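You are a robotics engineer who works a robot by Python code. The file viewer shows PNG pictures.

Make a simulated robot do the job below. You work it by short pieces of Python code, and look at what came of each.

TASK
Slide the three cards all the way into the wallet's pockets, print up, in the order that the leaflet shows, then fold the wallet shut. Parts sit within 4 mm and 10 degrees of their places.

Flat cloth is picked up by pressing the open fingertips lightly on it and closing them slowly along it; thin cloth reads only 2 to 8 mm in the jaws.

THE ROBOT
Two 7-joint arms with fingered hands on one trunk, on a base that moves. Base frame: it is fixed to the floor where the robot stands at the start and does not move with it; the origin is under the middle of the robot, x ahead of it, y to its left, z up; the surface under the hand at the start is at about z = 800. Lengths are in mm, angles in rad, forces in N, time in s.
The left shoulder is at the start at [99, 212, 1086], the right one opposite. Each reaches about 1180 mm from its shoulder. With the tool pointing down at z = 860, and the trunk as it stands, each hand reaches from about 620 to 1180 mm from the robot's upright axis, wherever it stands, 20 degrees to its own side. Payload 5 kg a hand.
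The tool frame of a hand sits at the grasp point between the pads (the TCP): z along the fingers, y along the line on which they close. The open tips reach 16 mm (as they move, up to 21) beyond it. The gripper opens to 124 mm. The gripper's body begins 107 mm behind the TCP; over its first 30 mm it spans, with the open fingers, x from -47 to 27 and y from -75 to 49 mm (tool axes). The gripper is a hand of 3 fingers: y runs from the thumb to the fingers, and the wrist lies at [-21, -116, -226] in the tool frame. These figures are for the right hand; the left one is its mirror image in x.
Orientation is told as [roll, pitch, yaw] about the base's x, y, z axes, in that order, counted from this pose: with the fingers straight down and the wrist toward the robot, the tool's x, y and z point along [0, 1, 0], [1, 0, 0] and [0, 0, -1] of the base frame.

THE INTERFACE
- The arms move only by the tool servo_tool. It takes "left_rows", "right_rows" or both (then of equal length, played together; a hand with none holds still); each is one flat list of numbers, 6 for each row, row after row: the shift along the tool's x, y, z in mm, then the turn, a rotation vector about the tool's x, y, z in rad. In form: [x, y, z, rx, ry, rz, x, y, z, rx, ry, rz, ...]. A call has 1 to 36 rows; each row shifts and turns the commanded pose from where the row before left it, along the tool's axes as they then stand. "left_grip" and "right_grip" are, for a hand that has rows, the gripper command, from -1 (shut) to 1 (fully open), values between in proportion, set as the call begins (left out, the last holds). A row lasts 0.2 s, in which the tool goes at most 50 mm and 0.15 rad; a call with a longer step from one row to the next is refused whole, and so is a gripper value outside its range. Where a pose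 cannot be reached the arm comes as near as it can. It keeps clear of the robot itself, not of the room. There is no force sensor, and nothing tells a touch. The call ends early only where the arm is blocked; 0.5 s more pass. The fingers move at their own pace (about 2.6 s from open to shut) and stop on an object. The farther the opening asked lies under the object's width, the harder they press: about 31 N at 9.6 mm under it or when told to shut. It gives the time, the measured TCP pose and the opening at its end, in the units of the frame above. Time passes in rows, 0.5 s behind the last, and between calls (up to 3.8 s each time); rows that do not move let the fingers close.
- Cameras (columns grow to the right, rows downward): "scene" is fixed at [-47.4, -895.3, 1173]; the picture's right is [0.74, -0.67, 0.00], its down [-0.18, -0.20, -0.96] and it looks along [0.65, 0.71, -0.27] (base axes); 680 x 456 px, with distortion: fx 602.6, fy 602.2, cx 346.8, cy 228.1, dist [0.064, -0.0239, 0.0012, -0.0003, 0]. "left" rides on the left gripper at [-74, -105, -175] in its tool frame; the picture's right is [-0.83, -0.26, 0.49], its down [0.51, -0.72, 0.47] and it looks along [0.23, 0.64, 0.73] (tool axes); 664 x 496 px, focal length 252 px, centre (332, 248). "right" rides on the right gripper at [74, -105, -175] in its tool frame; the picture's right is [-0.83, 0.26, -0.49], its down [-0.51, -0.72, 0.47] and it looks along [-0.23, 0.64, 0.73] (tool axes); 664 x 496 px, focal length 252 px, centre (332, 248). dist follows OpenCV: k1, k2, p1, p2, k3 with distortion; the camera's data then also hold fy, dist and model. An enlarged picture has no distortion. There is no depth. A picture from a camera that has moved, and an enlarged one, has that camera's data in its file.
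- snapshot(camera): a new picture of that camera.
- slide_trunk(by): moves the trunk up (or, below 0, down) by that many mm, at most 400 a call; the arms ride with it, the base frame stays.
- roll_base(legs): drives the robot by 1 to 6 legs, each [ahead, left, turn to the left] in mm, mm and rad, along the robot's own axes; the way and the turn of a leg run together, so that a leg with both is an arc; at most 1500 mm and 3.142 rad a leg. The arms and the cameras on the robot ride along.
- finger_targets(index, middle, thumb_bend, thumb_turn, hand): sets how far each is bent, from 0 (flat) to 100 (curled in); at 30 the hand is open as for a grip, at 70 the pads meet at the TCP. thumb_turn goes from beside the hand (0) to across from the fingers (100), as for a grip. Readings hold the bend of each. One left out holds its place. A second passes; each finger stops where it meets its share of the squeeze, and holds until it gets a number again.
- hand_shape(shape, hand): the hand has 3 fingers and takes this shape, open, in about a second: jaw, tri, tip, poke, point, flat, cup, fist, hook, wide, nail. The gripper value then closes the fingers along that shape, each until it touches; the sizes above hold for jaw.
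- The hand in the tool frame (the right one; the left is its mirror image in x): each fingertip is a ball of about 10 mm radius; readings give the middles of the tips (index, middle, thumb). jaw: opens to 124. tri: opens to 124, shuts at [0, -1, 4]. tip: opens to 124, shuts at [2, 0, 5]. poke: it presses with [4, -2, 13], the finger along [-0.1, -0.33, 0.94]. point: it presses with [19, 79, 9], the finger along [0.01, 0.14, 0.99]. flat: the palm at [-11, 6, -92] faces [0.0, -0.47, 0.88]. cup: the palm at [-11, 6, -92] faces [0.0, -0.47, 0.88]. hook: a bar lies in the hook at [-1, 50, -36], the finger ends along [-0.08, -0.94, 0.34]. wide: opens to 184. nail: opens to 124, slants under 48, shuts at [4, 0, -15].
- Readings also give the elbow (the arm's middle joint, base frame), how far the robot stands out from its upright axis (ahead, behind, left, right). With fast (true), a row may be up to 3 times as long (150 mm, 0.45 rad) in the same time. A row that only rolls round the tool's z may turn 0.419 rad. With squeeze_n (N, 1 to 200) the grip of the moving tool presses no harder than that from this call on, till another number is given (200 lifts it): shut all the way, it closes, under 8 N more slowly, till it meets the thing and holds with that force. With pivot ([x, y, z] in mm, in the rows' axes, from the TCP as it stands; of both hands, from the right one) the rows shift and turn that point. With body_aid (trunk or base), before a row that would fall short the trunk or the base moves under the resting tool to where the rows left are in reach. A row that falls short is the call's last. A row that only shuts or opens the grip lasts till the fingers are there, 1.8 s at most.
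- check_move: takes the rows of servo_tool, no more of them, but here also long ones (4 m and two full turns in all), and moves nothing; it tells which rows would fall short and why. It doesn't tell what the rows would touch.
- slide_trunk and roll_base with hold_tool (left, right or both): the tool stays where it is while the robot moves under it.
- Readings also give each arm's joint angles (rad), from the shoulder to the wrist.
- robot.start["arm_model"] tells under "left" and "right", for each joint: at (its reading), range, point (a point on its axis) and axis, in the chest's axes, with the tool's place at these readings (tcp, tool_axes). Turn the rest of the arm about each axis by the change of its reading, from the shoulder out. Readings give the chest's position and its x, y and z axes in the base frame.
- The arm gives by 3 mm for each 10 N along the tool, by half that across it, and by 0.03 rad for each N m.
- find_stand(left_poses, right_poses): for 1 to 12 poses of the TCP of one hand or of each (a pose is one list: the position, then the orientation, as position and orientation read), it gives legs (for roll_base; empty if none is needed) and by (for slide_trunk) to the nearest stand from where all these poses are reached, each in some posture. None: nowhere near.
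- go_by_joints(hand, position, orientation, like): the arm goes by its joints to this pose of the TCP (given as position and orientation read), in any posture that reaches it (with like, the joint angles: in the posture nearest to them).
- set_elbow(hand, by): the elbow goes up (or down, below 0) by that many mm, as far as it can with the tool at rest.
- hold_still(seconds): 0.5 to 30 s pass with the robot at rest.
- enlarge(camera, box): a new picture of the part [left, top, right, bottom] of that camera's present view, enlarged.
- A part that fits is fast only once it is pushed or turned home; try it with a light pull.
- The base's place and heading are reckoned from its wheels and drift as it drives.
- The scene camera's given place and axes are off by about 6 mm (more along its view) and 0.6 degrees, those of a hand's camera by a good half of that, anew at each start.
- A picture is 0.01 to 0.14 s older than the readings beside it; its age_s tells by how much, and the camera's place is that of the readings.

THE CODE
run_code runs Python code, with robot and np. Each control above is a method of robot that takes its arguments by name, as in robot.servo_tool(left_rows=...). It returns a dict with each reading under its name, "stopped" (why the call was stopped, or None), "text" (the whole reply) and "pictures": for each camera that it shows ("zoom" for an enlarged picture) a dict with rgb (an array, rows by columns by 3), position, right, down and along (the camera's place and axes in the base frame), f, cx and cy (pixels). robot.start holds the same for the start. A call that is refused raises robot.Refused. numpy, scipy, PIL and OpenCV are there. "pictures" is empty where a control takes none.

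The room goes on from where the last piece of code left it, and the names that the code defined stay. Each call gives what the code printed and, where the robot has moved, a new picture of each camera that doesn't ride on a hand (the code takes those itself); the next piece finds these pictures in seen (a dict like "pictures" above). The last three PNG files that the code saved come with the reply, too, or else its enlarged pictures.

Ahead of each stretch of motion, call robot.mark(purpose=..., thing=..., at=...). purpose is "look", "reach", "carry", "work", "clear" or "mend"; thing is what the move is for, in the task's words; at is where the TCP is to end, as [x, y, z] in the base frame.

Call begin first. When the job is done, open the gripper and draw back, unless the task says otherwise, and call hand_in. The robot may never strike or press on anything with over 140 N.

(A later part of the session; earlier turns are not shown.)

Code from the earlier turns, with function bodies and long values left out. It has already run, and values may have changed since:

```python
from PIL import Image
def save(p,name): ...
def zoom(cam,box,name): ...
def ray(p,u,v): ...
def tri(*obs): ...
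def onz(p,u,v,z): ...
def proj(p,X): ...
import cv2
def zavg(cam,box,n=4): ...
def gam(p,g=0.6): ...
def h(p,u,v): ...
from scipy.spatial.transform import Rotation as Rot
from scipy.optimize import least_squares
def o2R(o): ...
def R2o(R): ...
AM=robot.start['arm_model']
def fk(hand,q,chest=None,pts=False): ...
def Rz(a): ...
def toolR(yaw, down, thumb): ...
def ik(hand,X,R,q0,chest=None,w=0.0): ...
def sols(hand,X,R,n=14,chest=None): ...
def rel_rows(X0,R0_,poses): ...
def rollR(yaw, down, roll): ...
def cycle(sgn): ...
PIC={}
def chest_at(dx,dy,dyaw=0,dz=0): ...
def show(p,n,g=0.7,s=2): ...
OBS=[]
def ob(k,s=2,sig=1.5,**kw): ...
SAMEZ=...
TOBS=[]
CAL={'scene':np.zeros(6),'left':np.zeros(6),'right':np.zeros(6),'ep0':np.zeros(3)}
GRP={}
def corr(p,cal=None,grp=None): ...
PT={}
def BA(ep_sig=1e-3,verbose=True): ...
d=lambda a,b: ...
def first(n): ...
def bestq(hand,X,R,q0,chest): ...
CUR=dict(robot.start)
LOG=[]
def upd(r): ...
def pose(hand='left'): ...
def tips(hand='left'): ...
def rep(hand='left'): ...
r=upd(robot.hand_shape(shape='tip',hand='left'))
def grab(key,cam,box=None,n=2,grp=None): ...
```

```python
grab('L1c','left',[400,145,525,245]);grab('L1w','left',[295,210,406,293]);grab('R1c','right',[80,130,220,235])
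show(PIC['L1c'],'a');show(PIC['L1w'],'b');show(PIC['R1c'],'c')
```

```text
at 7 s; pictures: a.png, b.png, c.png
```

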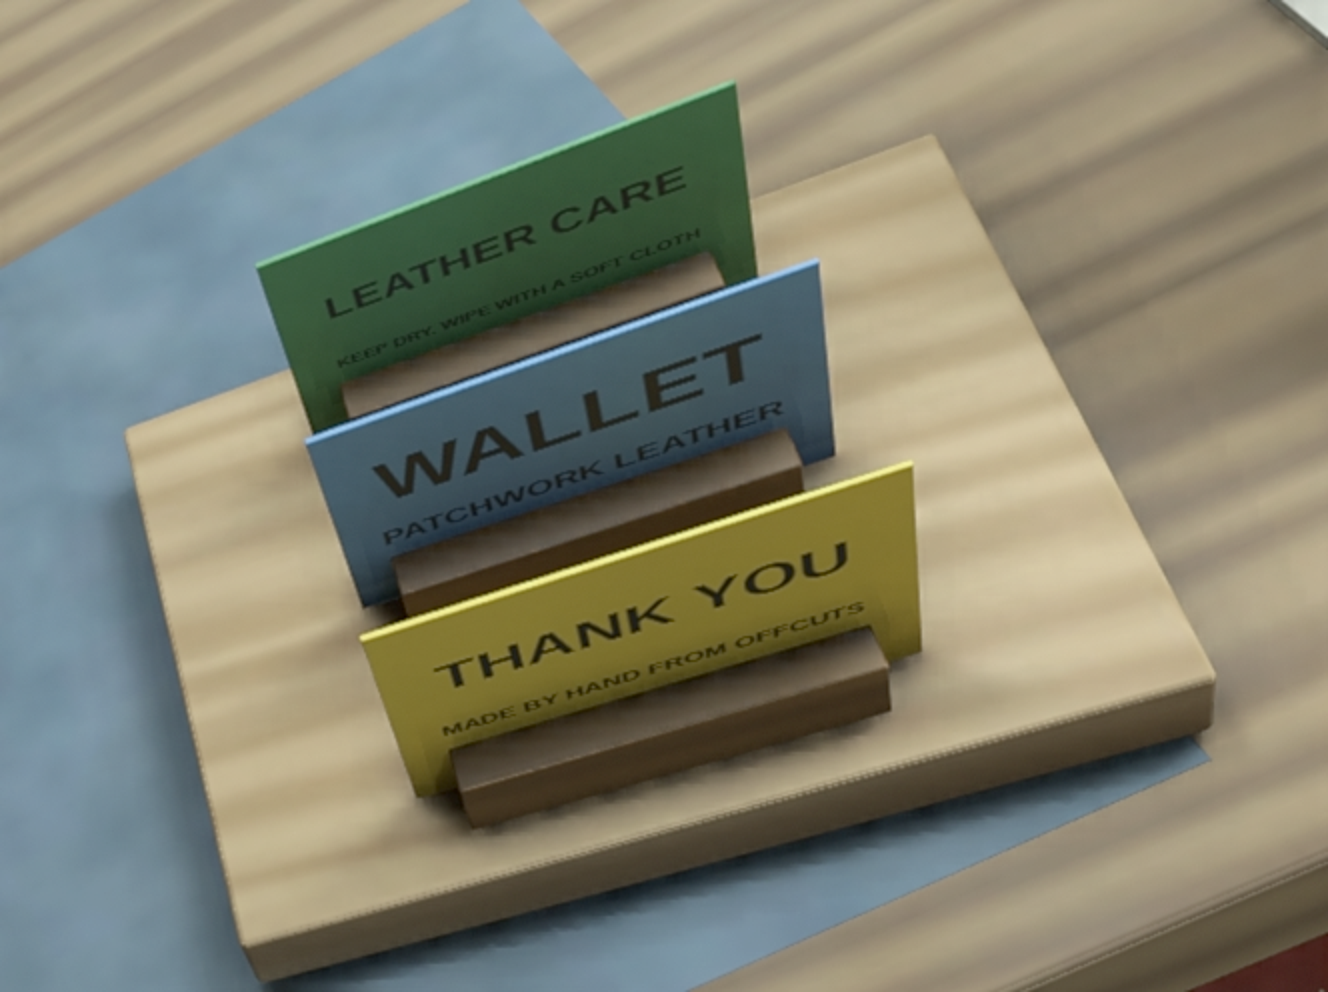

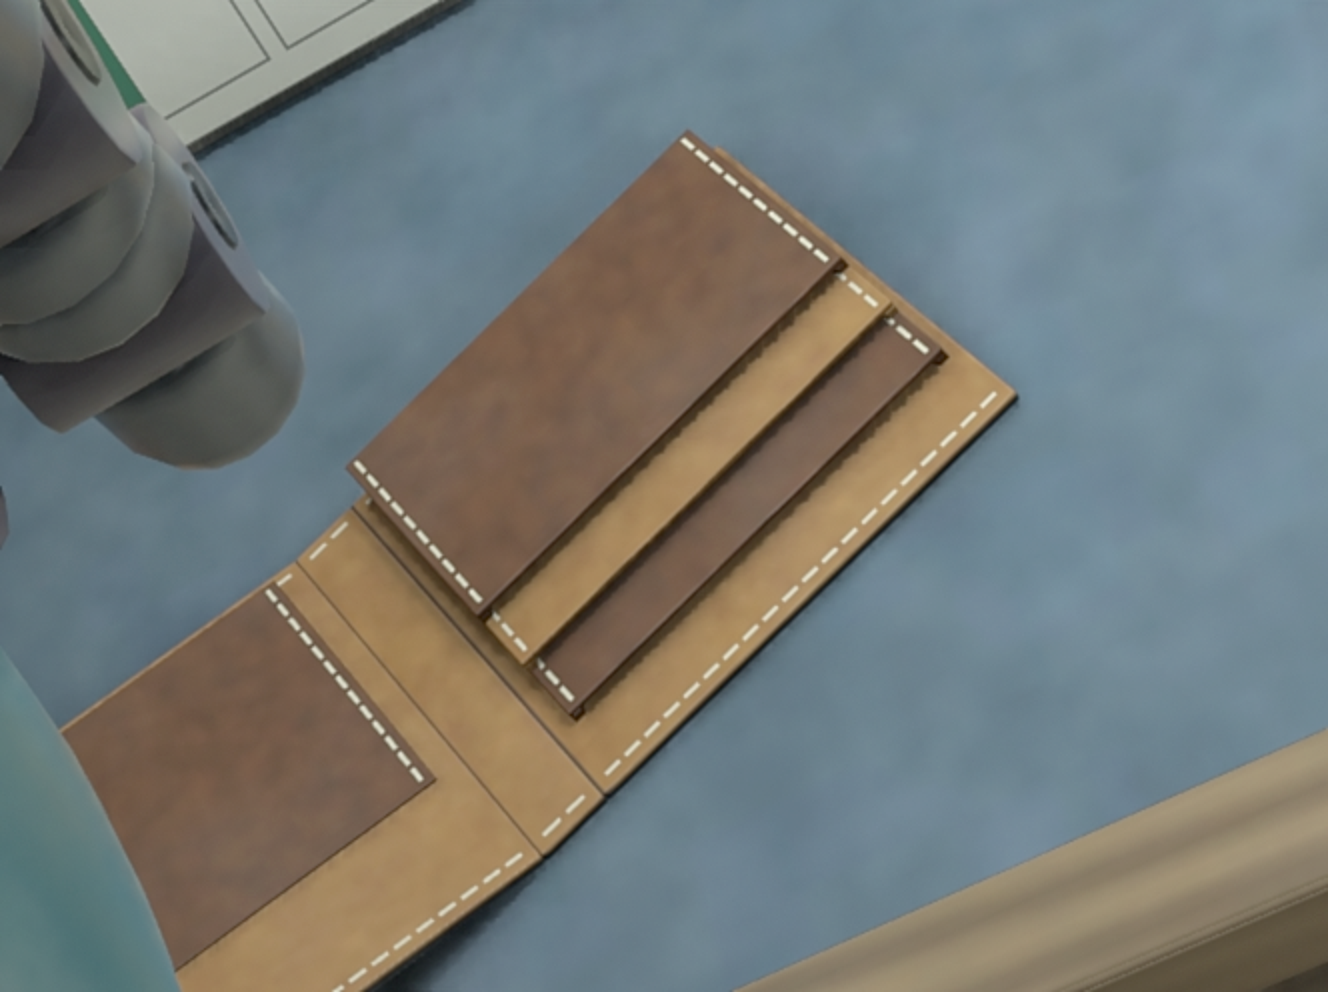

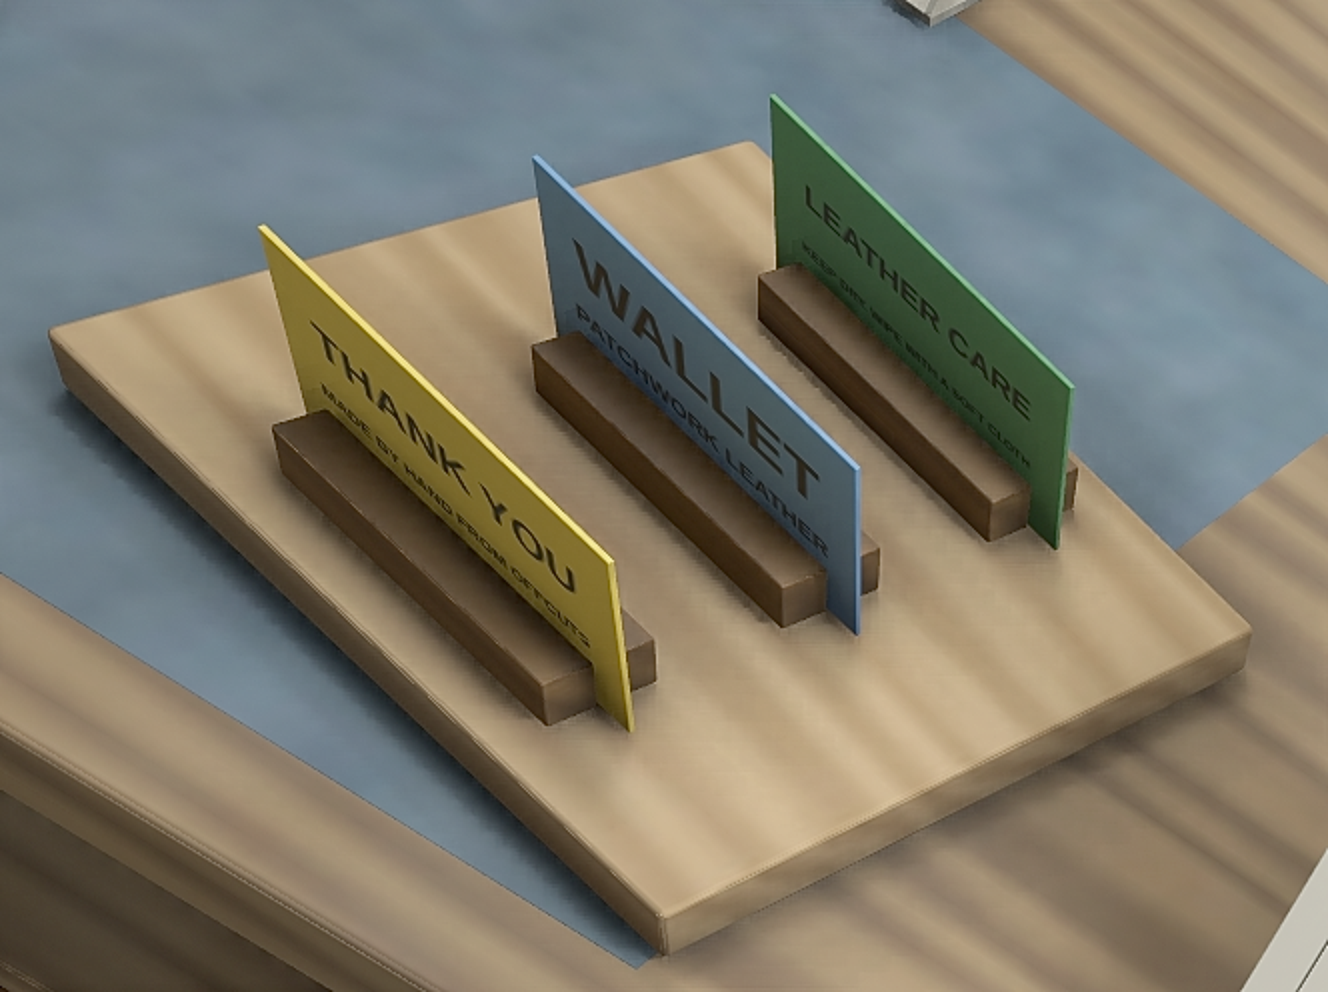

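```python
grab('R1w','right',[0,60,111,143]);grab('S1t','scene',[92,85,205,145]);grab('L1t','left',[280,205,400,425])
def overlay(key,pts,n,g=0.7,s=2,rad=None,lines=None):
    p=corr(PIC[key]);a=cv2.resize(gam(p,g),None,fx=s,fy=s,interpolation=cv2.INTER_CUBIC)
    for i,X in enumerate(pts):
        u=proj(p,X)*s-0.5
        if rad:
            v=np.array(X)-p['position'];v/=np.linalg.norm(v);e1=np.cross(v,[0.3,0.1,1]);e1/=np.linalg.norm(e1);e2=np.cross(v,e1)
            for t in np.linspace(0,2*np.pi,36,endpoint=False):
                w=proj(p,X+rad*(np.cos(t)*e1+np.sin(t)*e2))*s-0.5; cv2.circle(a,(int(round(w[0])),int(round(w[1]))),1,(255,0,0),-1)
        cv2.drawMarker(a,(int(round(u[0])),int(round(u[1]))),(255,0,0),cv2.MARKER_CROSS,9,1)
    for A,B in (lines or []):
        u=proj(p,A)*s-0.5;v=proj(p,B)*s-0.5;cv2.line(a,tuple(int(round(x*16)) for x in u),tuple(int(round(x*16)) for x in v),(255,0,255),1,cv2.LINE_AA,4)
    Image.fromarray(a).save(n+'.png')
show(PIC['R1w'],'a');overlay('S1t',tips(),'b',rad=10);overlay('L1t',tips(),'c',rad=10)
for k in('S1t','L1t'): print([proj(corr(PIC[k]),t)*2 for t in tips()])
```

```text
[array([1132.27,  566.  ]), array([562.9 , 174.17]), array([149.52, 621.23])]
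[array([547.62, 166.22]), array([372.25, 380.61]), array([751.69, 863.18])]
at 10 s; pictures: a.png, b.png, c.png
```

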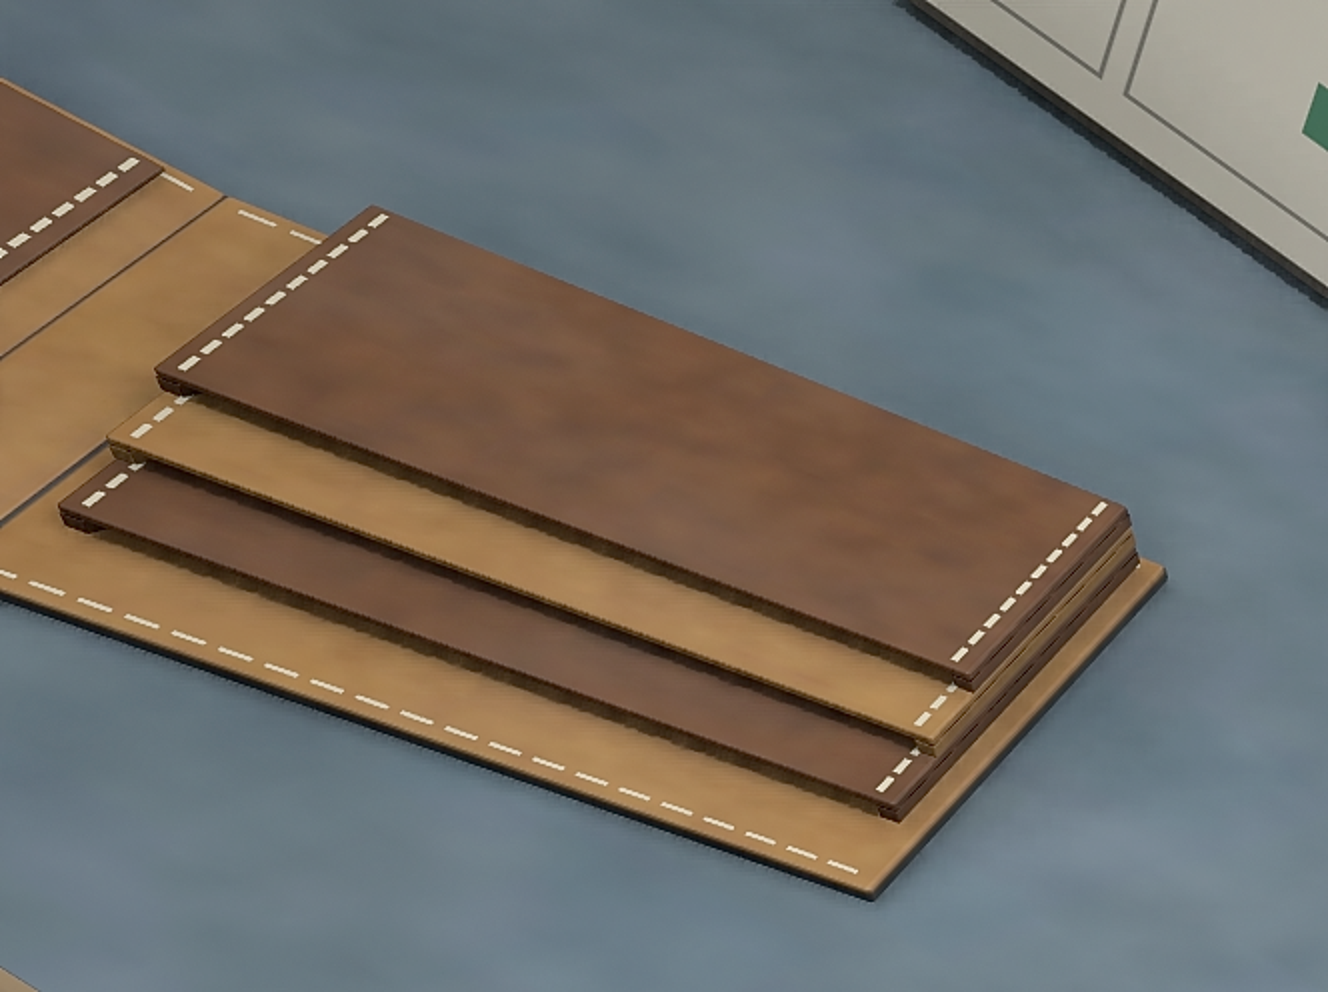

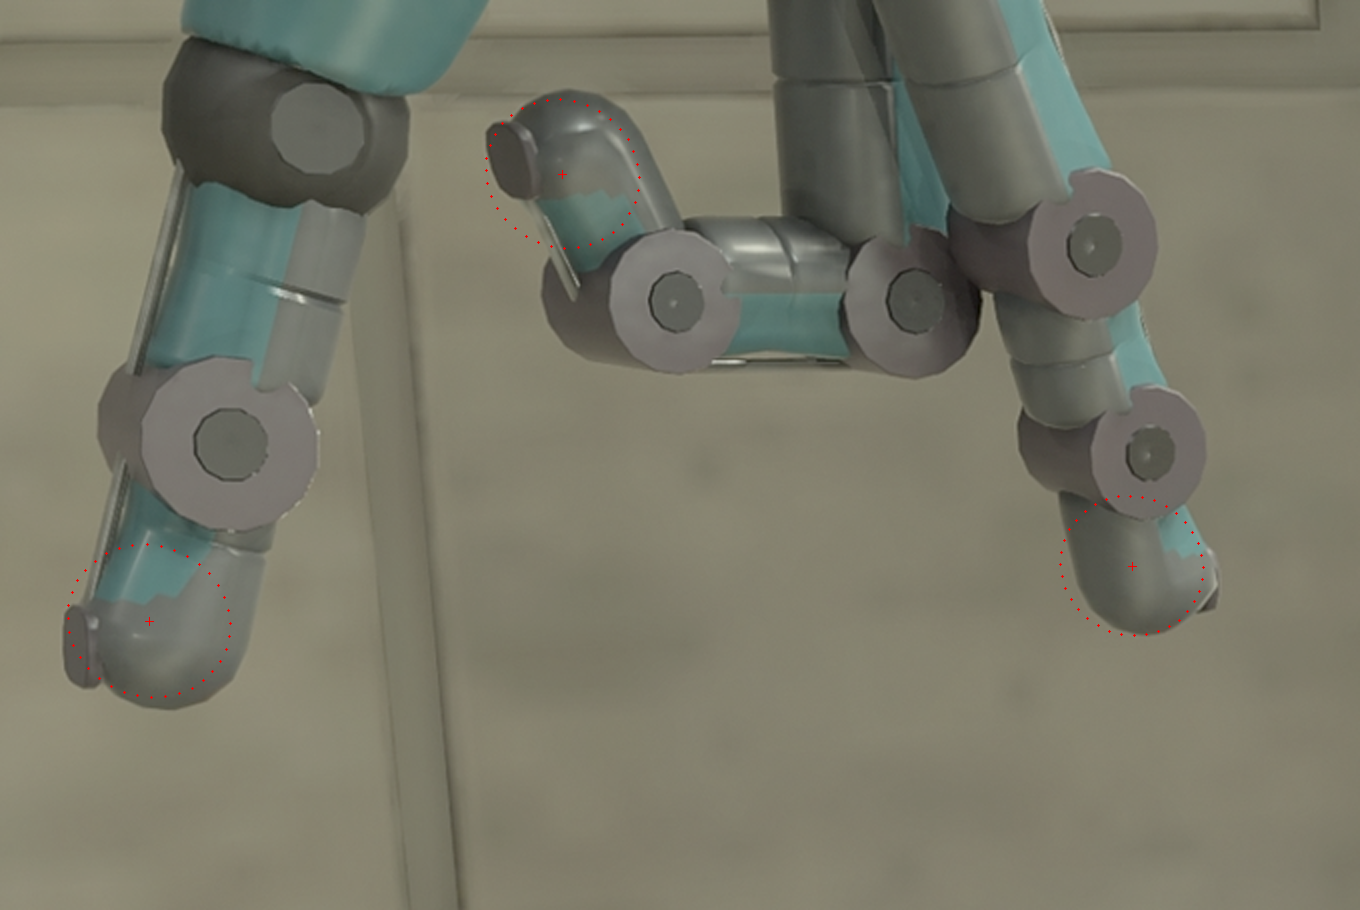

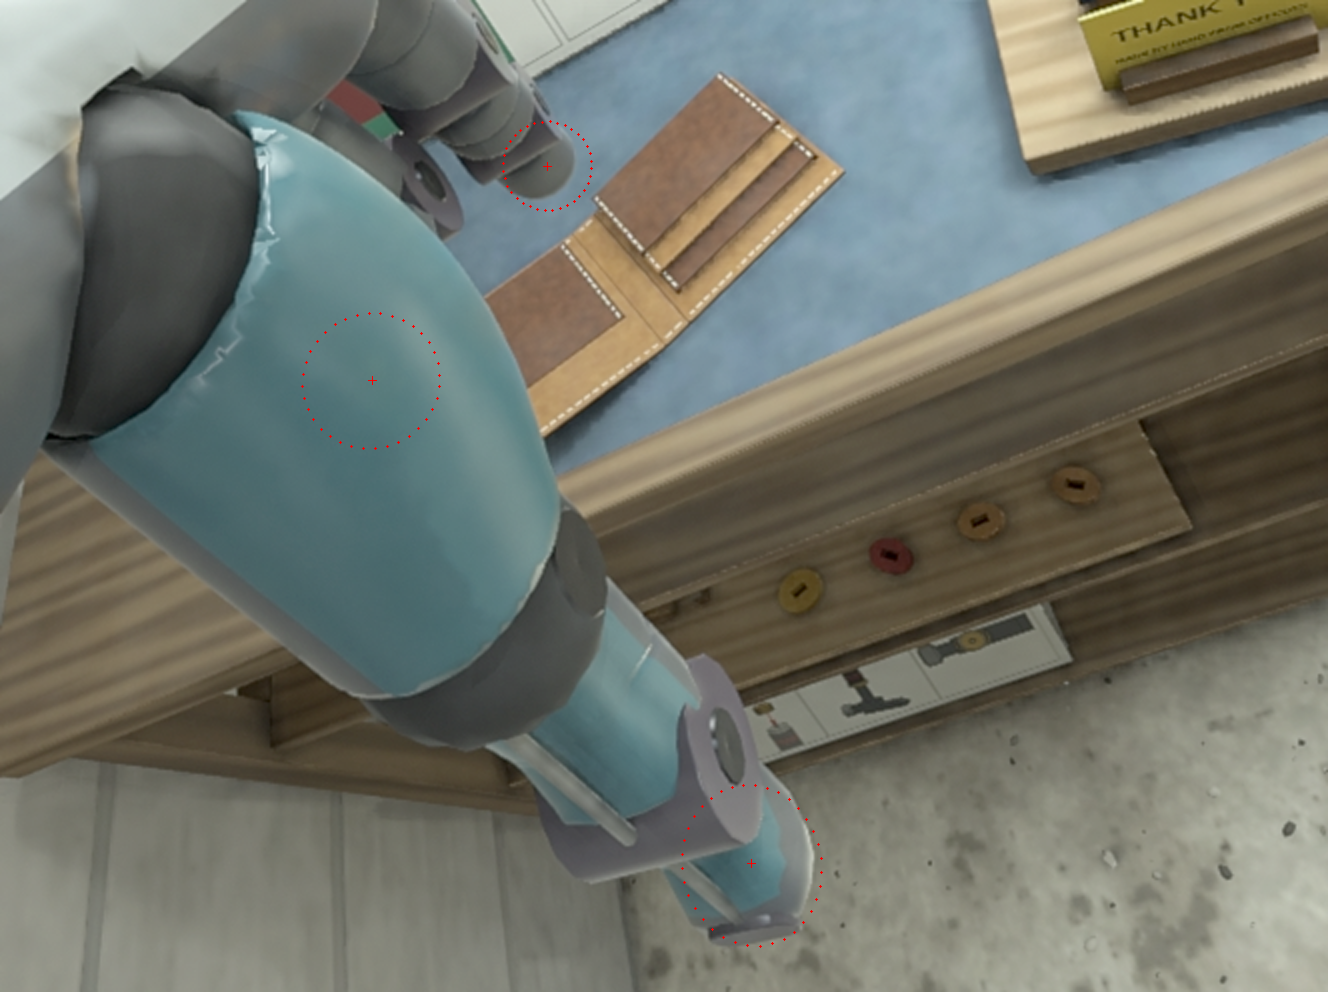

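```python
ob('L1c',sig=2,gTL=(257,266),gTR=(736,82),bTL=(305,439),bTR=(819,260),yTL=(360,636),yTR=(913,462),k1L=(460,791),k1R=(889,667),r_fL=(125,430),r_fR=(932,134),r_nR=(1215,679),r_nL=(243,946))
ob('L1w',sig=2,t_fR=(687,129),t_fL=(346,467),t_nL=(480,611),t_nR=(841,258),m_nL=(525,661),m_nR=(891,304),l_nL=(573,711),l_nR=(942,350),b_nR=(1017,395),b_nL=(606,795),s_nL=(542,856),s_fL=(298,561),cp_nR=(436,779),b_fR=(718,147))
ob('R1c',sig=2,yTL=(261,226),yTR=(611,561),yBR=(632,730),bTL=(536,156),bTR=(857,468),bBR=(858,634),gTL=(773,95),gTR=(1072,387),gBR=(1058,548),k1L=(272,427),k1R=(542,684),k2R=(655,640),k3L=(531,346),k3R=(781,587),k4R=(879,548),k5L=(758,275),k5R=(991,503),k6R=(1078,466),r_nL=(47,330),r_nR=(664,919),r_fR=(1252,630),r_fL=(751,140))
ob('R1w',sig=2,t_fL=(372,205),t_fR=(1127,508),t_nR=(970,676),t_nL=(155,369),m_nL=(106,437),m_nR=(934,740),l_nL=(58,505),l_nR=(897,806),b_nR=(873,892),b_fR=(1165,569),s_fL=(226,196))
ob('L1',sig=2,A_TR=(654,95),mat_fR=(893,288),B_BL=(1149,369))
ob('R1',sig=2,B_TL=(565,234),B_BL=(400,510),mat_fR=(459,336))
SAMEZ[5].append('r_fR')
T=tips()
TOBS+=[('S1t',T[2],166/2,631/2,3),('S1t',T[0],1144/2,568/2,3),('L1t',T[0],533/2,158/2,1.5),('L1t',T[2],743/2,857/2,2)]
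BA(ep_sig=np.array([4,4,5.]))
def summary():
    for n in ['gTL','gTR','gBR','bTL','bTR','bBR','yTL','yTR','yBR','l_nL','l_nR','m_nL','m_nR','t_nL','t_nR','t_fL','t_fR','b_nL','b_nR','c_n','c_f','mat_fR']: print(n,PT[n],end=' | ')
    print('\ncard w',d('gTL','gTR'),d('bTL','bTR'),d('yTL','yTR'),'h',d('gTR','gBR'),d('bTR','bBR'),d('yTR','yBR'))
summary();print(GRP)
```

```text
rms 0.6951664396557544 [('S0w', 't_fL', np.float64(2.1)), ('L1w', 'l_nL', np.float64(2.0)), ('R1w', 'b_nR', np.float64(1.6)), ('S0w', 'l_nR', np.float64(1.6)), ('R1w', 't_nL', np.float64(1.5)), ('R1w', 'm_nR', np.float64(1.5)), ('R1w', 'l_nR', np.float64(1.5)), ('L0a', 't_nL', np.float64(1.5))]
{'scene': array([-2.  , -2.02,  4.43,  7.07, -3.5 , -5.33]), 'left': array([ 1.52,  1.98,  3.55, -2.89,  1.18,  1.98]), 'right': array([-0.58, -2.07, -7.2 , -7.23,  5.09, -1.35]), 'ep0': array([ 0.6 , -0.25,  2.51])}
tips [-0.77 -0.92  0.09  0.23  1.76  0.78 -1.07 -0.71]
gTL [668.78 -74.63 872.01] | gTR [ 643.86 -155.49  872.04] | gBR [ 645.22 -156.3   818.77] | bTL [623.23 -60.51 872.07] | bTR [ 598.2  -141.49  872.11] | bBR [ 599.58 -142.11  818.76] | yTL [577.62 -46.32 872.05] | yTR [ 552.56 -127.48  872.13] | yBR [ 554.07 -127.9   818.77] | l_nL [607.48 162.7  806.18] | l_nR [636.79  72.19 806.15] | m_nL [619.58 166.53 810.01] | m_nR [649.    76.21 809.91] | t_nL [632.04 170.24 813.98] | t_nR [661.23  80.18 813.9 ] | t_fL [680.93 186.55 813.89] | t_fR [710.28  96.11 813.9 ] | b_nL [590.76 162.76 802.36] | b_nR [622.63  64.49 802.3 ] | c_n [554.92 273.57 825.83] | c_f [645.56 302.88 825.67] | mat_fR [ 776.47 -174.01  799.97] | 
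card w 84.61416424678767 84.75933923889298 84.93158314844736 h 53.2929480274494 53.36917563691642 53.3816171276509
{'L0': array([ 0.08, -0.04,  0.1 , -0.08, -0.22,  0.28]), 'R0': array([-0.07,  0.04, -0.02,  0.25,  0.05,  0.  ]), 'L1': array([-0.2 ,  0.05, -0.01,  0.18,  0.17, -0.09]), 'R1': array([ 0.07, -0.  ,  0.05, -0.42,  0.04, -0.12])}
at 10 s; pictures: none, as the robot has not moved
```

```python
from scipy.interpolate import CubicSpline, PchipInterpolator
from scipy.spatial.transform import RotationSpline, Slerp
def path(P,vmax=42,wmax=0.135,ease=True,nmin=1):
    X=np.array([p[0] for p in P],float);Rs=Rot.from_matrix(np.array([p[1] for p in P]))
    seg=np.maximum(np.linalg.norm(np.diff(X,axis=0),axis=1)/vmax,(Rs[:-1].inv()*Rs[1:]).magnitude()/wmax)+1e-6
    t=np.r_[0,np.cumsum(seg)]
    fx=PchipInterpolator(t,X); fr=Slerp(t,Rs)
    tt=np.linspace(0,t[-1],600);xx=fx(tt);rr=fr(tt)
    s=np.r_[0,np.cumsum(np.maximum(np.linalg.norm(np.diff(xx,axis=0),axis=1)/vmax,(rr[:-1].inv()*rr[1:]).magnitude()/wmax)+1e-12)]
    L=s[-1]
    if ease and L>2:
        n=max(int(np.ceil(L+1.6)),nmin);w=np.ones(n);w[0]=w[-1]=0.4;w[1]=w[-2]=0.8
    else:
        n=max(int(np.ceil(L)),nmin);w=np.ones(n)
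    ss=np.cumsum(w)/w.sum()*L;ts=np.clip(np.interp(ss,s,tt),0,t[-1])
    return [(fx(a),fr(a).as_matrix()) for a in ts]
CMD={}
def go(P,hand='left',grip=None,squeeze=None,check=True,frm=None,dry=False,extra=0,**kw):
    X0,R0_=frm or CMD.get(hand) or pose(hand)
    poses=path([(X0,R0_)]+list(P),**kw); poses+=[poses[-1]]*extra
    rows=rel_rows(X0,R0_,poses); assert len(poses)<=36,len(poses)
    if check or dry:
        c=robot.check_move(**{hand+'_rows':rows})
        if dry: print(len(poses),'rows',c['text']); return poses
        if 'every row is in reach' not in c['text']: print('NOT MOVED',c['text']); return None
    a={hand+'_rows':rows}
    if grip is not None: a[hand+'_grip']=float(grip)
    if squeeze is not None: a['squeeze_n']=squeeze
    r=upd(robot.servo_tool(**a)); CMD[hand]=poses[-1]
    X,R=pose(hand);print(len(poses),'rows; err',X-poses[-1][0],'rot mrad',1000*Rot.from_matrix(R@poses[-1][1].T).as_rotvec()); rep(hand)
    return r
def card_frame(c):
    L,Rr,B=PT[c+'TL'],PT[c+'TR'],PT[c+'BR'];e=(L-Rr);e[2]=0;e/=np.linalg.norm(e)
    up=Rr-B;up-=e*(up@e);up/=np.linalg.norm(up)
    return (L+Rr)/2,e,up,np.degrees(np.arctan2(-e[0],e[1]))
top,e,up,yaw=card_frame('g');print(top,e,up,yaw)
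Rg=rollR(yaw,52,90)
ballg=top-8.5*up
pre=ballg-Rg@np.array([0,0,4+32.])
X0,R0_=pose()
robot.mark(purpose='reach',thing='the green card',at=[float(v) for v in pre])
mid=(np.array([540,-20,1000.]),Slerp([0,1],Rot.from_matrix([R0_,Rg]))(0.6).as_matrix())
r=go([mid,(pre,Rg)],grip=0.66)
```

```text
[ 656.32 -115.06  872.02] [0.29 0.96 0.  ] [-0.03  0.01  1.  ] -17.125718910355623
13 rows; err [ 0.83  1.51 -1.7 ] rot mrad [ 1.98 -0.38 -1.9 ]
position [636.2, -107.1, 890.2]; orientation [-0.663, -0.002, 1.27]; width 103.6; fingertips [[0.0, 60.6, 4.9], [13.5, -4.7, -56.2], [-0.2, -61.8, 3.7]]; bend [36.0, 93.0, 37.0, 98.0]; joint angles [1.747, 0.3, -1.004, 1.6, 0.162, -1.88, 2.218]; elbow [227.7, 177.4, 899.8]; t 13.7 [969.0, 297.0, 415.0, 669.0] [-214.6, -151.6, 1098.6] [-295.1, -150.5, 0.007]
at 14 s; pictures: scene
```

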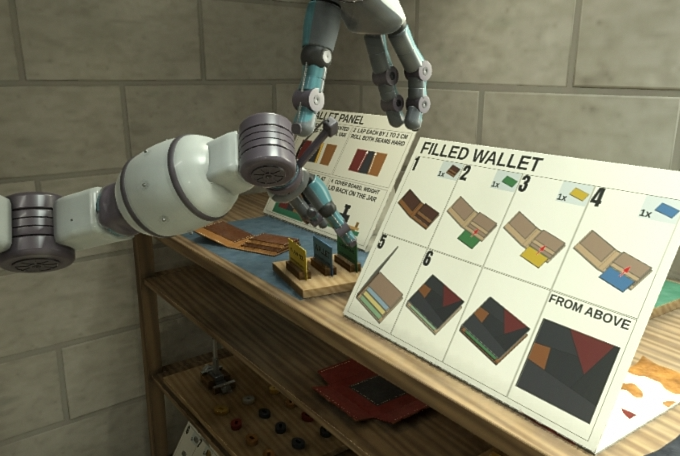

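```python
def refresh():
    r=robot.snapshot(camera='left'); return r
r=refresh(); print(r.keys()); print(r['text'])
def boxfor(cam,pts,pad=8):
    p=robot.snapshot(camera=cam)['pictures'][cam];p=dict(p);p['cam']=cam;p['ep']=1
    q=corr(p);uv=np.array([proj(q,X) for X in pts]);H,W_=p['rgb'].shape[:2]
    a=np.maximum(uv.min(0)-pad,0);b=np.minimum(uv.max(0)+pad,[W_,H]);return [a[0],a[1],b[0],b[1]]
T=tips()
grab('L2c','left',boxfor('left',[PT[n] for n in('gTL','gTR','bTR','yTR','yBR','k6R')]+[T[0],T[2]],22))
grab('S2t','scene',boxfor('scene',[PT['gBR'],PT['yTL'],T[0],T[1],T[2]],10))
grab('R2t','right',boxfor('right',[PT['gBR'],PT['yTL'],T[0],T[2]],14))
overlay('L2c',T,'a',rad=10);overlay('S2t',T,'b',rad=10);overlay('R2t',T,'c',rad=10)
for k in('L2c','S2t','R2t'): print(k,[proj(corr(PIC[k]),t)*2 for t in T],{n:proj(corr(PIC[k]),PT[n]).round()*2 for n in('gTL','gTR','bTR','yTR')})
```

```text
dict_keys(['stopped', 'text', 'taken', 'pictures'])
taken
L2c [array([728.24, 110.36]), array([504.89, 300.33]), array([922.08, 750.2 ])] {'gTL': array([834., 220.]), 'gTR': array([982., 634.]), 'bTR': array([686., 706.]), 'yTR': array([346., 790.])}
S2t [array([686.84, 233.26]), array([559.19, 113.24]), array([1000.41,  418.37])] {'gTL': array([838., 334.]), 'gTR': array([1064.,  470.]), 'bTR': array([778., 506.]), 'yTR': array([482., 546.])}
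R2t [array([601.25, 158.66]), array([584.35, 333.6 ]), array([1144.06,  689.33])] {'gTL': array([798., 288.]), 'gTR': array([1158.,  638.]), 'bTR': array([900., 736.]), 'yTR': array([604., 848.])}
at 14 s; pictures: a.png, b.png, c.png
```

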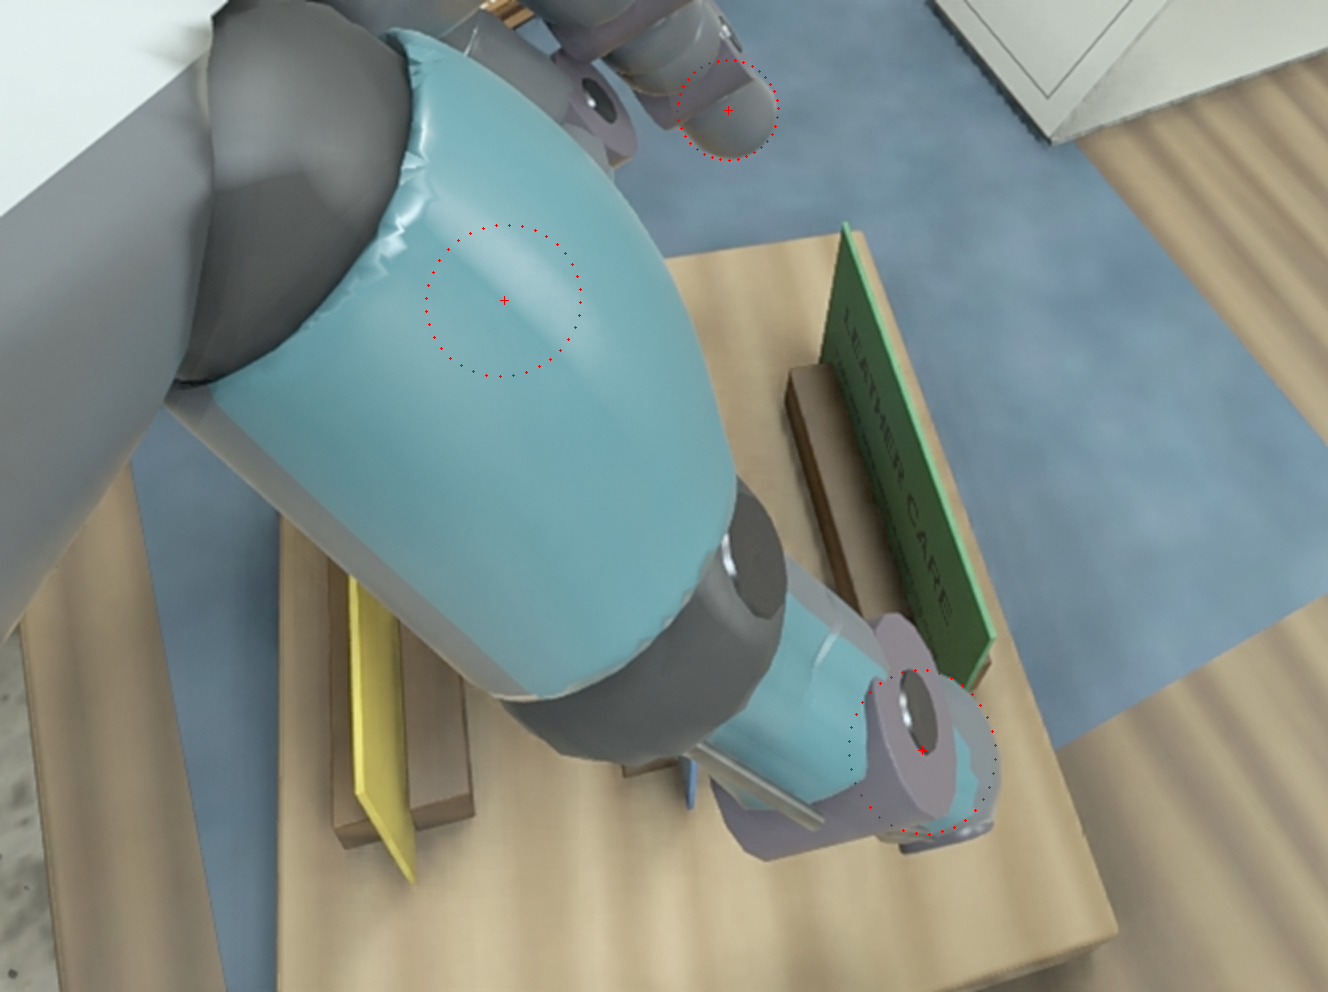

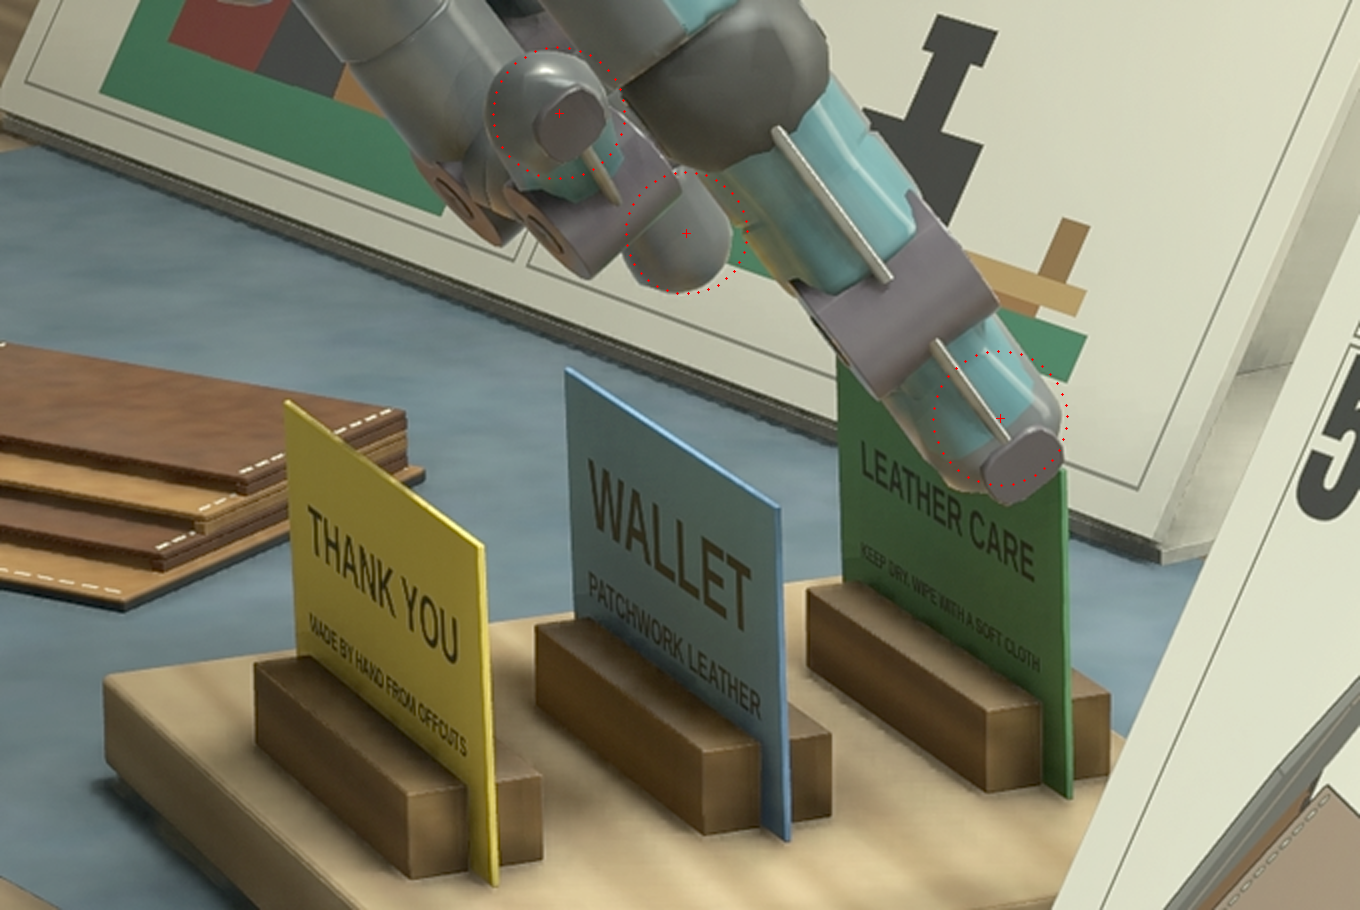

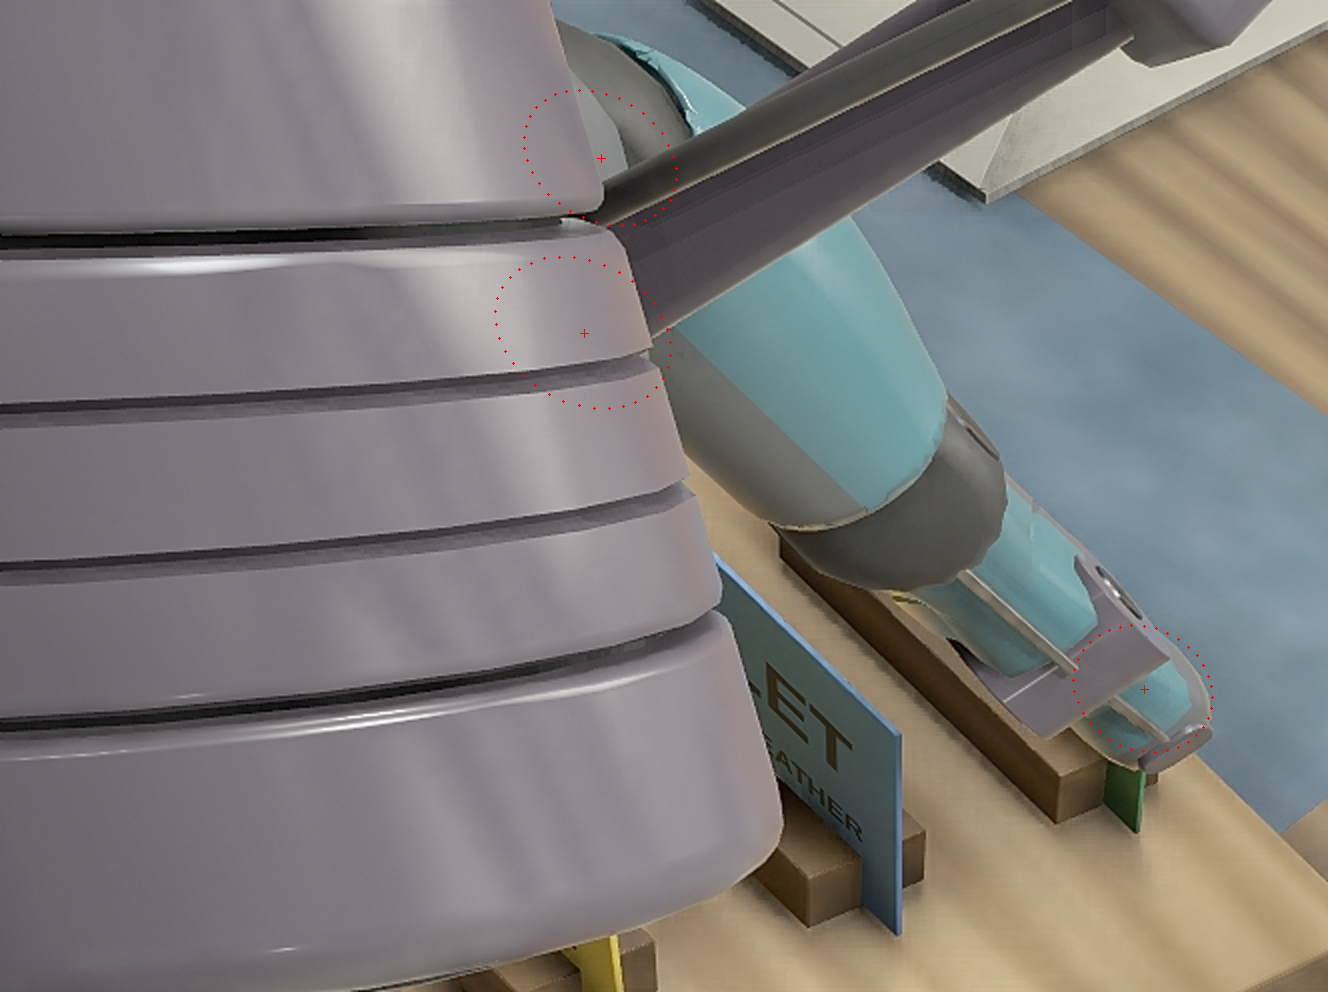

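```python
ob('L2c',sig=2,gTL=(845,224),gTR=(993,638),yTR=(360,793),yBR=(413,883),k1R=(335,829),k2R=(471,794),k5L=(789,369),r_fL=(861,231),r_fR=(1116,930))
# hand pose by resection of its own camera
def resect(keys,obs=None,sig=(2.,3.)):
    obs=obs or [(k,n,u,v,s) for k,n,u,v,s in OBS if k in keys]
    g=PIC[obs[0][0]]['grp']
    def f(x):
        r=[]
        for k,n,u,v,s in obs: r+=list((proj(corr(PIC[k],CAL,{g:x}),PT[n] if isinstance(n,str) else n)-[u,v])/s)
        return np.r_[r,x[:3]/sig[0],x[3:]/sig[1]]
    s=least_squares(f,np.zeros(6));GRP[g]=s.x;print('resect',s.x,'res',np.abs(s.fun[:-6]).max());return s.x
def true_pose(key):
    p=PIC[key];g=GRP[p['grp']];c=np.array(corr(p,CAL,{})['position']);Q=Rot.from_rotvec(g[3:]/1000).as_matrix()
    X=np.array(p['state']['left_position']);R=o2R(p['state']['left_orientation'])
    return c+g[:3]+Q@(X-c),Q@R
T=tips()
TOBS+=[('L2c',T[0],729/2,111/2,1.),('L2c',T[2],926/2,755/2,2)]
BA(ep_sig=np.array([4,4,5.]));summary()
resect(['L2c'])
Xt,Rt=true_pose('L2c');print('true-read',Xt-pose()[0],'true-cmd',Xt-CMD['left'][0],1000*Rot.from_matrix(Rt@CMD['left'][1].T).as_rotvec())
Tt=Xt+np.array(CUR['left_fingertips'])@Rt.T
print([proj(corr(PIC['S2t']),t)*2 for t in Tt],' seen: index 678,240 thumb 996,428')
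```

```text
rms 0.7010235463375548 [('S0w', 't_fL', np.float64(2.1)), ('L1w', 'l_nL', np.float64(2.0)), ('R1w', 'b_nR', np.float64(1.6)), ('S0w', 'l_nR', np.float64(1.6)), ('R1w', 'm_nR', np.float64(1.5)), ('R1w', 't_nL', np.float64(1.5)), ('R1w', 'l_nR', np.float64(1.5)), ('L0a', 't_nL', np.float64(1.5))]
{'scene': array([-1.06, -1.14,  0.47,  7.04, -2.9 , -5.29]), 'left': array([ 1.37,  1.69,  3.47, -3.02,  0.59,  2.12]), 'right': array([ 0.65, -1.53, -7.1 , -7.02,  5.35, -0.91]), 'ep0': array([1.83, 0.48, 2.19])}
tips [-0.82 -1.26 -0.57 -0.05  2.22  1.16 -0.62 -0.35  0.4   0.32 -0.5  -0.8 ]
gTL [670.55 -74.94 870.76] | gTR [ 645.44 -156.16  870.79] | gBR [ 646.86 -156.93  817.29] | bTL [624.81 -60.72 870.83] | bTR [ 599.62 -142.03  870.87] | bBR [ 601.03 -142.65  817.27] | yTL [578.97 -46.49 870.81] | yTR [ 553.79 -127.93  870.89] | yBR [ 555.31 -128.34  817.29] | l_nL [609.09 163.44 804.64] | l_nR [638.51  72.55 804.61] | m_nL [621.24 167.29 808.49] | m_nR [650.77  76.59 808.39] | t_nL [633.76 171.01 812.48] | t_nR [663.05  80.57 812.4 ] | t_fL [682.87 187.39 812.39] | t_fR [712.33  96.55 812.4 ] | b_nL [592.3  163.51 800.8 ] | b_nR [624.29  64.83 800.74] | c_n [556.31 274.79 824.39] | c_f [647.36 304.22 824.23] | mat_fR [ 778.77 -174.71  798.3 ] | 
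card w 85.01148296137863 85.12046167585368 85.25073366289188 h 53.53359568375747 53.6159570526372 53.6314247707252
resect [ 0.    0.22  0.2  -0.77  0.43  1.16] res 1.0341147612696204
true-read [-0.18  0.17  0.1 ] true-cmd [ 0.65  1.68 -1.59] [ 1.21  0.06 -0.74]
[array([676.18, 227.75]), array([549.01, 107.31]), array([988.75, 410.8 ])]  seen: index 678,240 thumb 996,428
at 14 s; pictures: none, as the robot has not moved
```

```python
GST={'L1':'L1c','L2':'L2c'}   # group -> a left picture that holds its state
def hand_pt(g,xt,cal=None,grp=None):
    cal=cal or CAL;grp=GRP if grp is None else grp
    p=PIC[GST[g]];X=np.array(p['state']['left_position'])+o2R(p['state']['left_orientation'])@np.array(xt)
    gg=grp.get(g)
    if gg is None: return X
    c=corr(p,cal,{})['position'];return c+gg[:3]+Rot.from_rotvec(gg[3:]/1000).as_matrix()@(X-c)
ft=lambda g,i: np.array(PIC[GST[g]]['state']['left_fingertips'][i])
TOBS=[('S1t','L1',2,166/2,631/2,1.5),('S1t','L1',0,1144/2,568/2,1.5),('L1t','L1',0,533/2,158/2,1.5),('L1t','L1',2,743/2,857/2,2),
      ('L2c','L2',0,729/2,111/2,1.),('L2c','L2',2,926/2,755/2,2),('S2t','L2',0,678/2,240/2,1.2),('S2t','L2',2,996/2,428/2,1.5),('R2t','L2',2,1146/2,703/2,2.5)]
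PIC['R2t']['grp']='R1'
CAL['tip']=np.zeros(6)
def BA(ep_sig=np.array([4,4,5.]),verbose=True,gs=(0.9,2.)):
    names=sorted({o[1] for o in OBS}); groups=sorted({PIC[o[0]]['grp'] for o in OBS if PIC[o[0]]['cam']!='scene'})
    for n in names:
        if n not in PT:
            oo=[(corr(PIC[k]),u,v) for k,m,u,v,s in OBS if m==n]
            PT[n]=tri(*oo)[0] if len({tuple(np.round(o[0]['position'])) for o in oo})>1 else onz(*oo[0],810)
    x0=np.r_[CAL['scene'],CAL['left'],CAL['right'],CAL['ep0'],CAL['tip'],np.concatenate([GRP.get(g,np.zeros(6)) for g in groups]),np.concatenate([PT[n] for n in names])]
    ng=27+6*len(groups); keys=sorted({o[0] for o in OBS}|{o[0] for o in TOBS})
    def unpack(x): return {'scene':x[:6],'left':x[6:12],'right':x[12:18],'ep0':x[18:21],'tip':x[21:27]},{g:x[27+6*i:33+6*i] for i,g in enumerate(groups)},{n:x[ng+3*i:ng+3*i+3] for i,n in enumerate(names)}
    P0={n:PT[n].copy() for n in names}
    def f(x):
        cal,grp,P=unpack(x);cp={k:corr(PIC[k],cal,grp) for k in keys};r=[]
        for k,n,u,v,s in OBS: r+=list((proj(cp[k],P[n])-[u,v])/s)
        for k,g,i,u,v,s in TOBS: r+=list((proj(cp[k],hand_pt(g,ft(g,i)+cal['tip'][(0 if i==0 else 3):][:3],cal,grp))-[u,v])/s)
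        r+=list(cal['scene']/[5,5,10,10,10,10])+list(cal['left']/[3,3,6,6,6,6])+list(cal['right']/[3,3,6,6,6,6])+list(cal['ep0']/ep_sig)+list(cal['tip']/0.7)
        for g in groups: r+=list(grp[g][:3]/gs[0])+list(grp[g][3:]/gs[1])
        for G in SAMEZ:
            z=np.array([P[n][2] for n in G if n in P]); r+=list((z-z.mean())/0.15)
        for c in 'gby': r+=[(np.linalg.norm(P[c+'TL']-P[c+'TR'])-85.4)/0.4,(np.linalg.norm(P[c+'TR']-P[c+'BR'])-53.8)/0.4]
        for n in names: r+=list((P[n]-P0[n])/300)
        return np.array(r)
    s=least_squares(f,x0,loss='soft_l1',f_scale=2,max_nfev=12)
    cal,grp,P=unpack(s.x);CAL.update(cal);GRP.update(grp);PT.update(P)
    e=np.linalg.norm(s.fun[:2*len(OBS)].reshape(-1,2),axis=1)
    if verbose:
        print('rms',np.sqrt((e**2).mean()),[(OBS[i][0],OBS[i][1],float(round(e[i],1))) for i in np.argsort(-e)[:6]]);print(CAL);print(GRP)
        print('tips',s.fun[2*len(OBS):2*len(OBS)+2*len(TOBS)])
BA();summary()
Xt,Rt=true_pose('L2c');print('true-read',Xt-pose()[0],'true-cmd',Xt-CMD['left'][0],1000*Rot.from_matrix(Rt@CMD['left'][1].T).as_rotvec())
```

```text
rms 0.7086990290035273 [('S0w', 't_fL', 2.0), ('L1w', 'l_nL', 1.9), ('R1w', 'b_nR', 1.7), ('S0w', 'l_nR', 1.6), ('R1w', 'm_nR', 1.5), ('L0a', 't_nL', 1.5)]
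{'scene': array([-1.25, -0.85, -0.41,  8.32, -2.99, -6.62]), 'left': array([ 1.23,  0.85,  1.62, -3.69,  0.09,  2.73]), 'right': array([ 1.6 , -0.87, -8.27, -5.49,  4.73, -0.29]), 'ep0': array([1.58, 0.57, 1.67]), 'tip': array([ 0.24,  0.39, -0.58,  0.04, -0.42,  0.62])}
{'L0': array([ 0.2 ,  0.12,  0.24,  0.3 , -0.5 ,  0.34]), 'R0': array([-0.12, -0.09,  0.04,  0.57, -0.56,  0.11]), 'L1': array([-0.28, -0.06,  0.21,  0.2 ,  0.66, -0.59]), 'R1': array([ 0.11,  0.05,  0.17, -1.13,  0.78, -0.6 ]), 'L2': array([ 0.12, -0.05, -0.76, -0.1 ,  0.18,  0.69])}
tips [-1.12  0.26  0.62  0.37  1.94  1.59  0.16 -0.16 -0.1   0.94  0.38 -0.32 -0.76 -1.09 -0.2  -0.21 -1.97 -1.87]
gTL [669.77 -75.46 872.13] | gTR [ 644.6  -156.77  872.19] | gBR [ 646.17 -157.4   818.56] | bTL [624.02 -61.26 872.2 ] | bTR [ 598.8  -142.65  872.24] | bBR [ 600.33 -143.14  818.54] | yTL [578.21 -47.01 872.17] | yTR [ 553.02 -128.55  872.25] | yBR [ 554.61 -128.88  818.54] | l_nL [608.45 163.13 805.96] | l_nR [637.85  72.16 805.93] | m_nL [620.61 166.98 809.82] | m_nR [650.12  76.2  809.73] | t_nL [633.13 170.69 813.85] | t_nR [662.41  80.17 813.78] | t_fL [682.29 187.09 813.77] | t_fR [711.7   96.18 813.81] | b_nL [591.63 163.21 802.13] | b_nR [623.62  64.43 802.07] | c_n [555.62 274.67 825.54] | c_f [646.82 304.14 825.5 ] | mat_fR [ 778.1  -175.19  799.52] | 
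card w 85.11559199522868 85.20382550764758 85.34164599757871 h 53.66011822211575 53.72372490462297 53.72800174743122
true-read [ 0.03 -0.02 -0.78] true-cmd [ 0.86  1.49 -2.48] [ 1.87 -0.2  -1.2 ]
at 14 s; pictures: none, as the robot has not moved
```

```python
top,e,up,yaw=card_frame('g')
Rg=rollR(yaw,55,90)
ballg=top-8.5*up
Xg=ballg-Rg@np.array([0.,-0.2,5.0])
err=Xt-CMD['left'][0]
robot.mark(purpose='reach',thing='the green card',at=[float(v) for v in Xg])
r=go([(Xg-err,Rg)],vmax=12,extra=1)
print('want',Xg,'read',pose()[0])
def look(tag,pts,padL=14,padS=10,rad=10,n=2):
    T=tips()
    grab('L'+tag,'left',boxfor('left',pts+[T[0],T[2]],padL),n,grp='L'+tag);GST['L'+tag]='L'+tag
    grab('S'+tag,'scene',boxfor('scene',pts+[T[0],T[2]],padS),n,grp='S')
    return T
T=look('3',[PT[n] for n in('gTL','gTR','gBR')],20,14)
overlay('L3',T[[0,2]],'a',rad=10);overlay('S3',T[[0,2]],'b',rad=10)
for k in('L3','S3'): print(k,[proj(corr(PIC[k]),t)*2 for t in T],{n:proj(corr(PIC[k]),PT[n]).round()*2 for n in('gTL','gTR','bTR','yTR')})
```

```text
6 rows; err [ 1.4   0.05 -0.04] rot mrad [ 0.55  1.78 -1.54]
position [655.3, -116.6, 870.2]; orientation [-0.609, 0.0, 1.269]; width 103.6; fingertips [[0.0, 60.6, 4.9], [13.5, -4.7, -56.2], [-0.2, -61.8, 3.7]]; bend [36.0, 93.0, 37.0, 98.0]; joint angles [1.758, 0.255, -1.007, 1.492, 0.171, -1.852, 2.187]; elbow [230.6, 158.0, 899.9]; t 15.2 [989.0, 297.0, 395.0, 669.0] [-214.6, -151.7, 1098.6] [-295.2, -150.5, 0.007]
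want [ 654.76 -115.16  867.76] read [ 655.3 -116.6  870.2]
L3 [array([552.16, 118.25]), array([285.8 , 344.61]), array([775.56, 873.83])] {'gTL': array([568., 172.]), 'gTR': array([724., 690.]), 'bTR': array([328., 790.]), 'yTR': array([-122.,  904.])}
S3 [array([493.63, 195.67]), array([373.28,  46.06]), array([867.62, 419.16])] {'gTL': array([534., 186.]), 'gTR': array([796., 342.]), 'bTR': array([464., 386.]), 'yTR': array([118., 430.])}
at 15 s; pictures: scene, a.png, b.png
```

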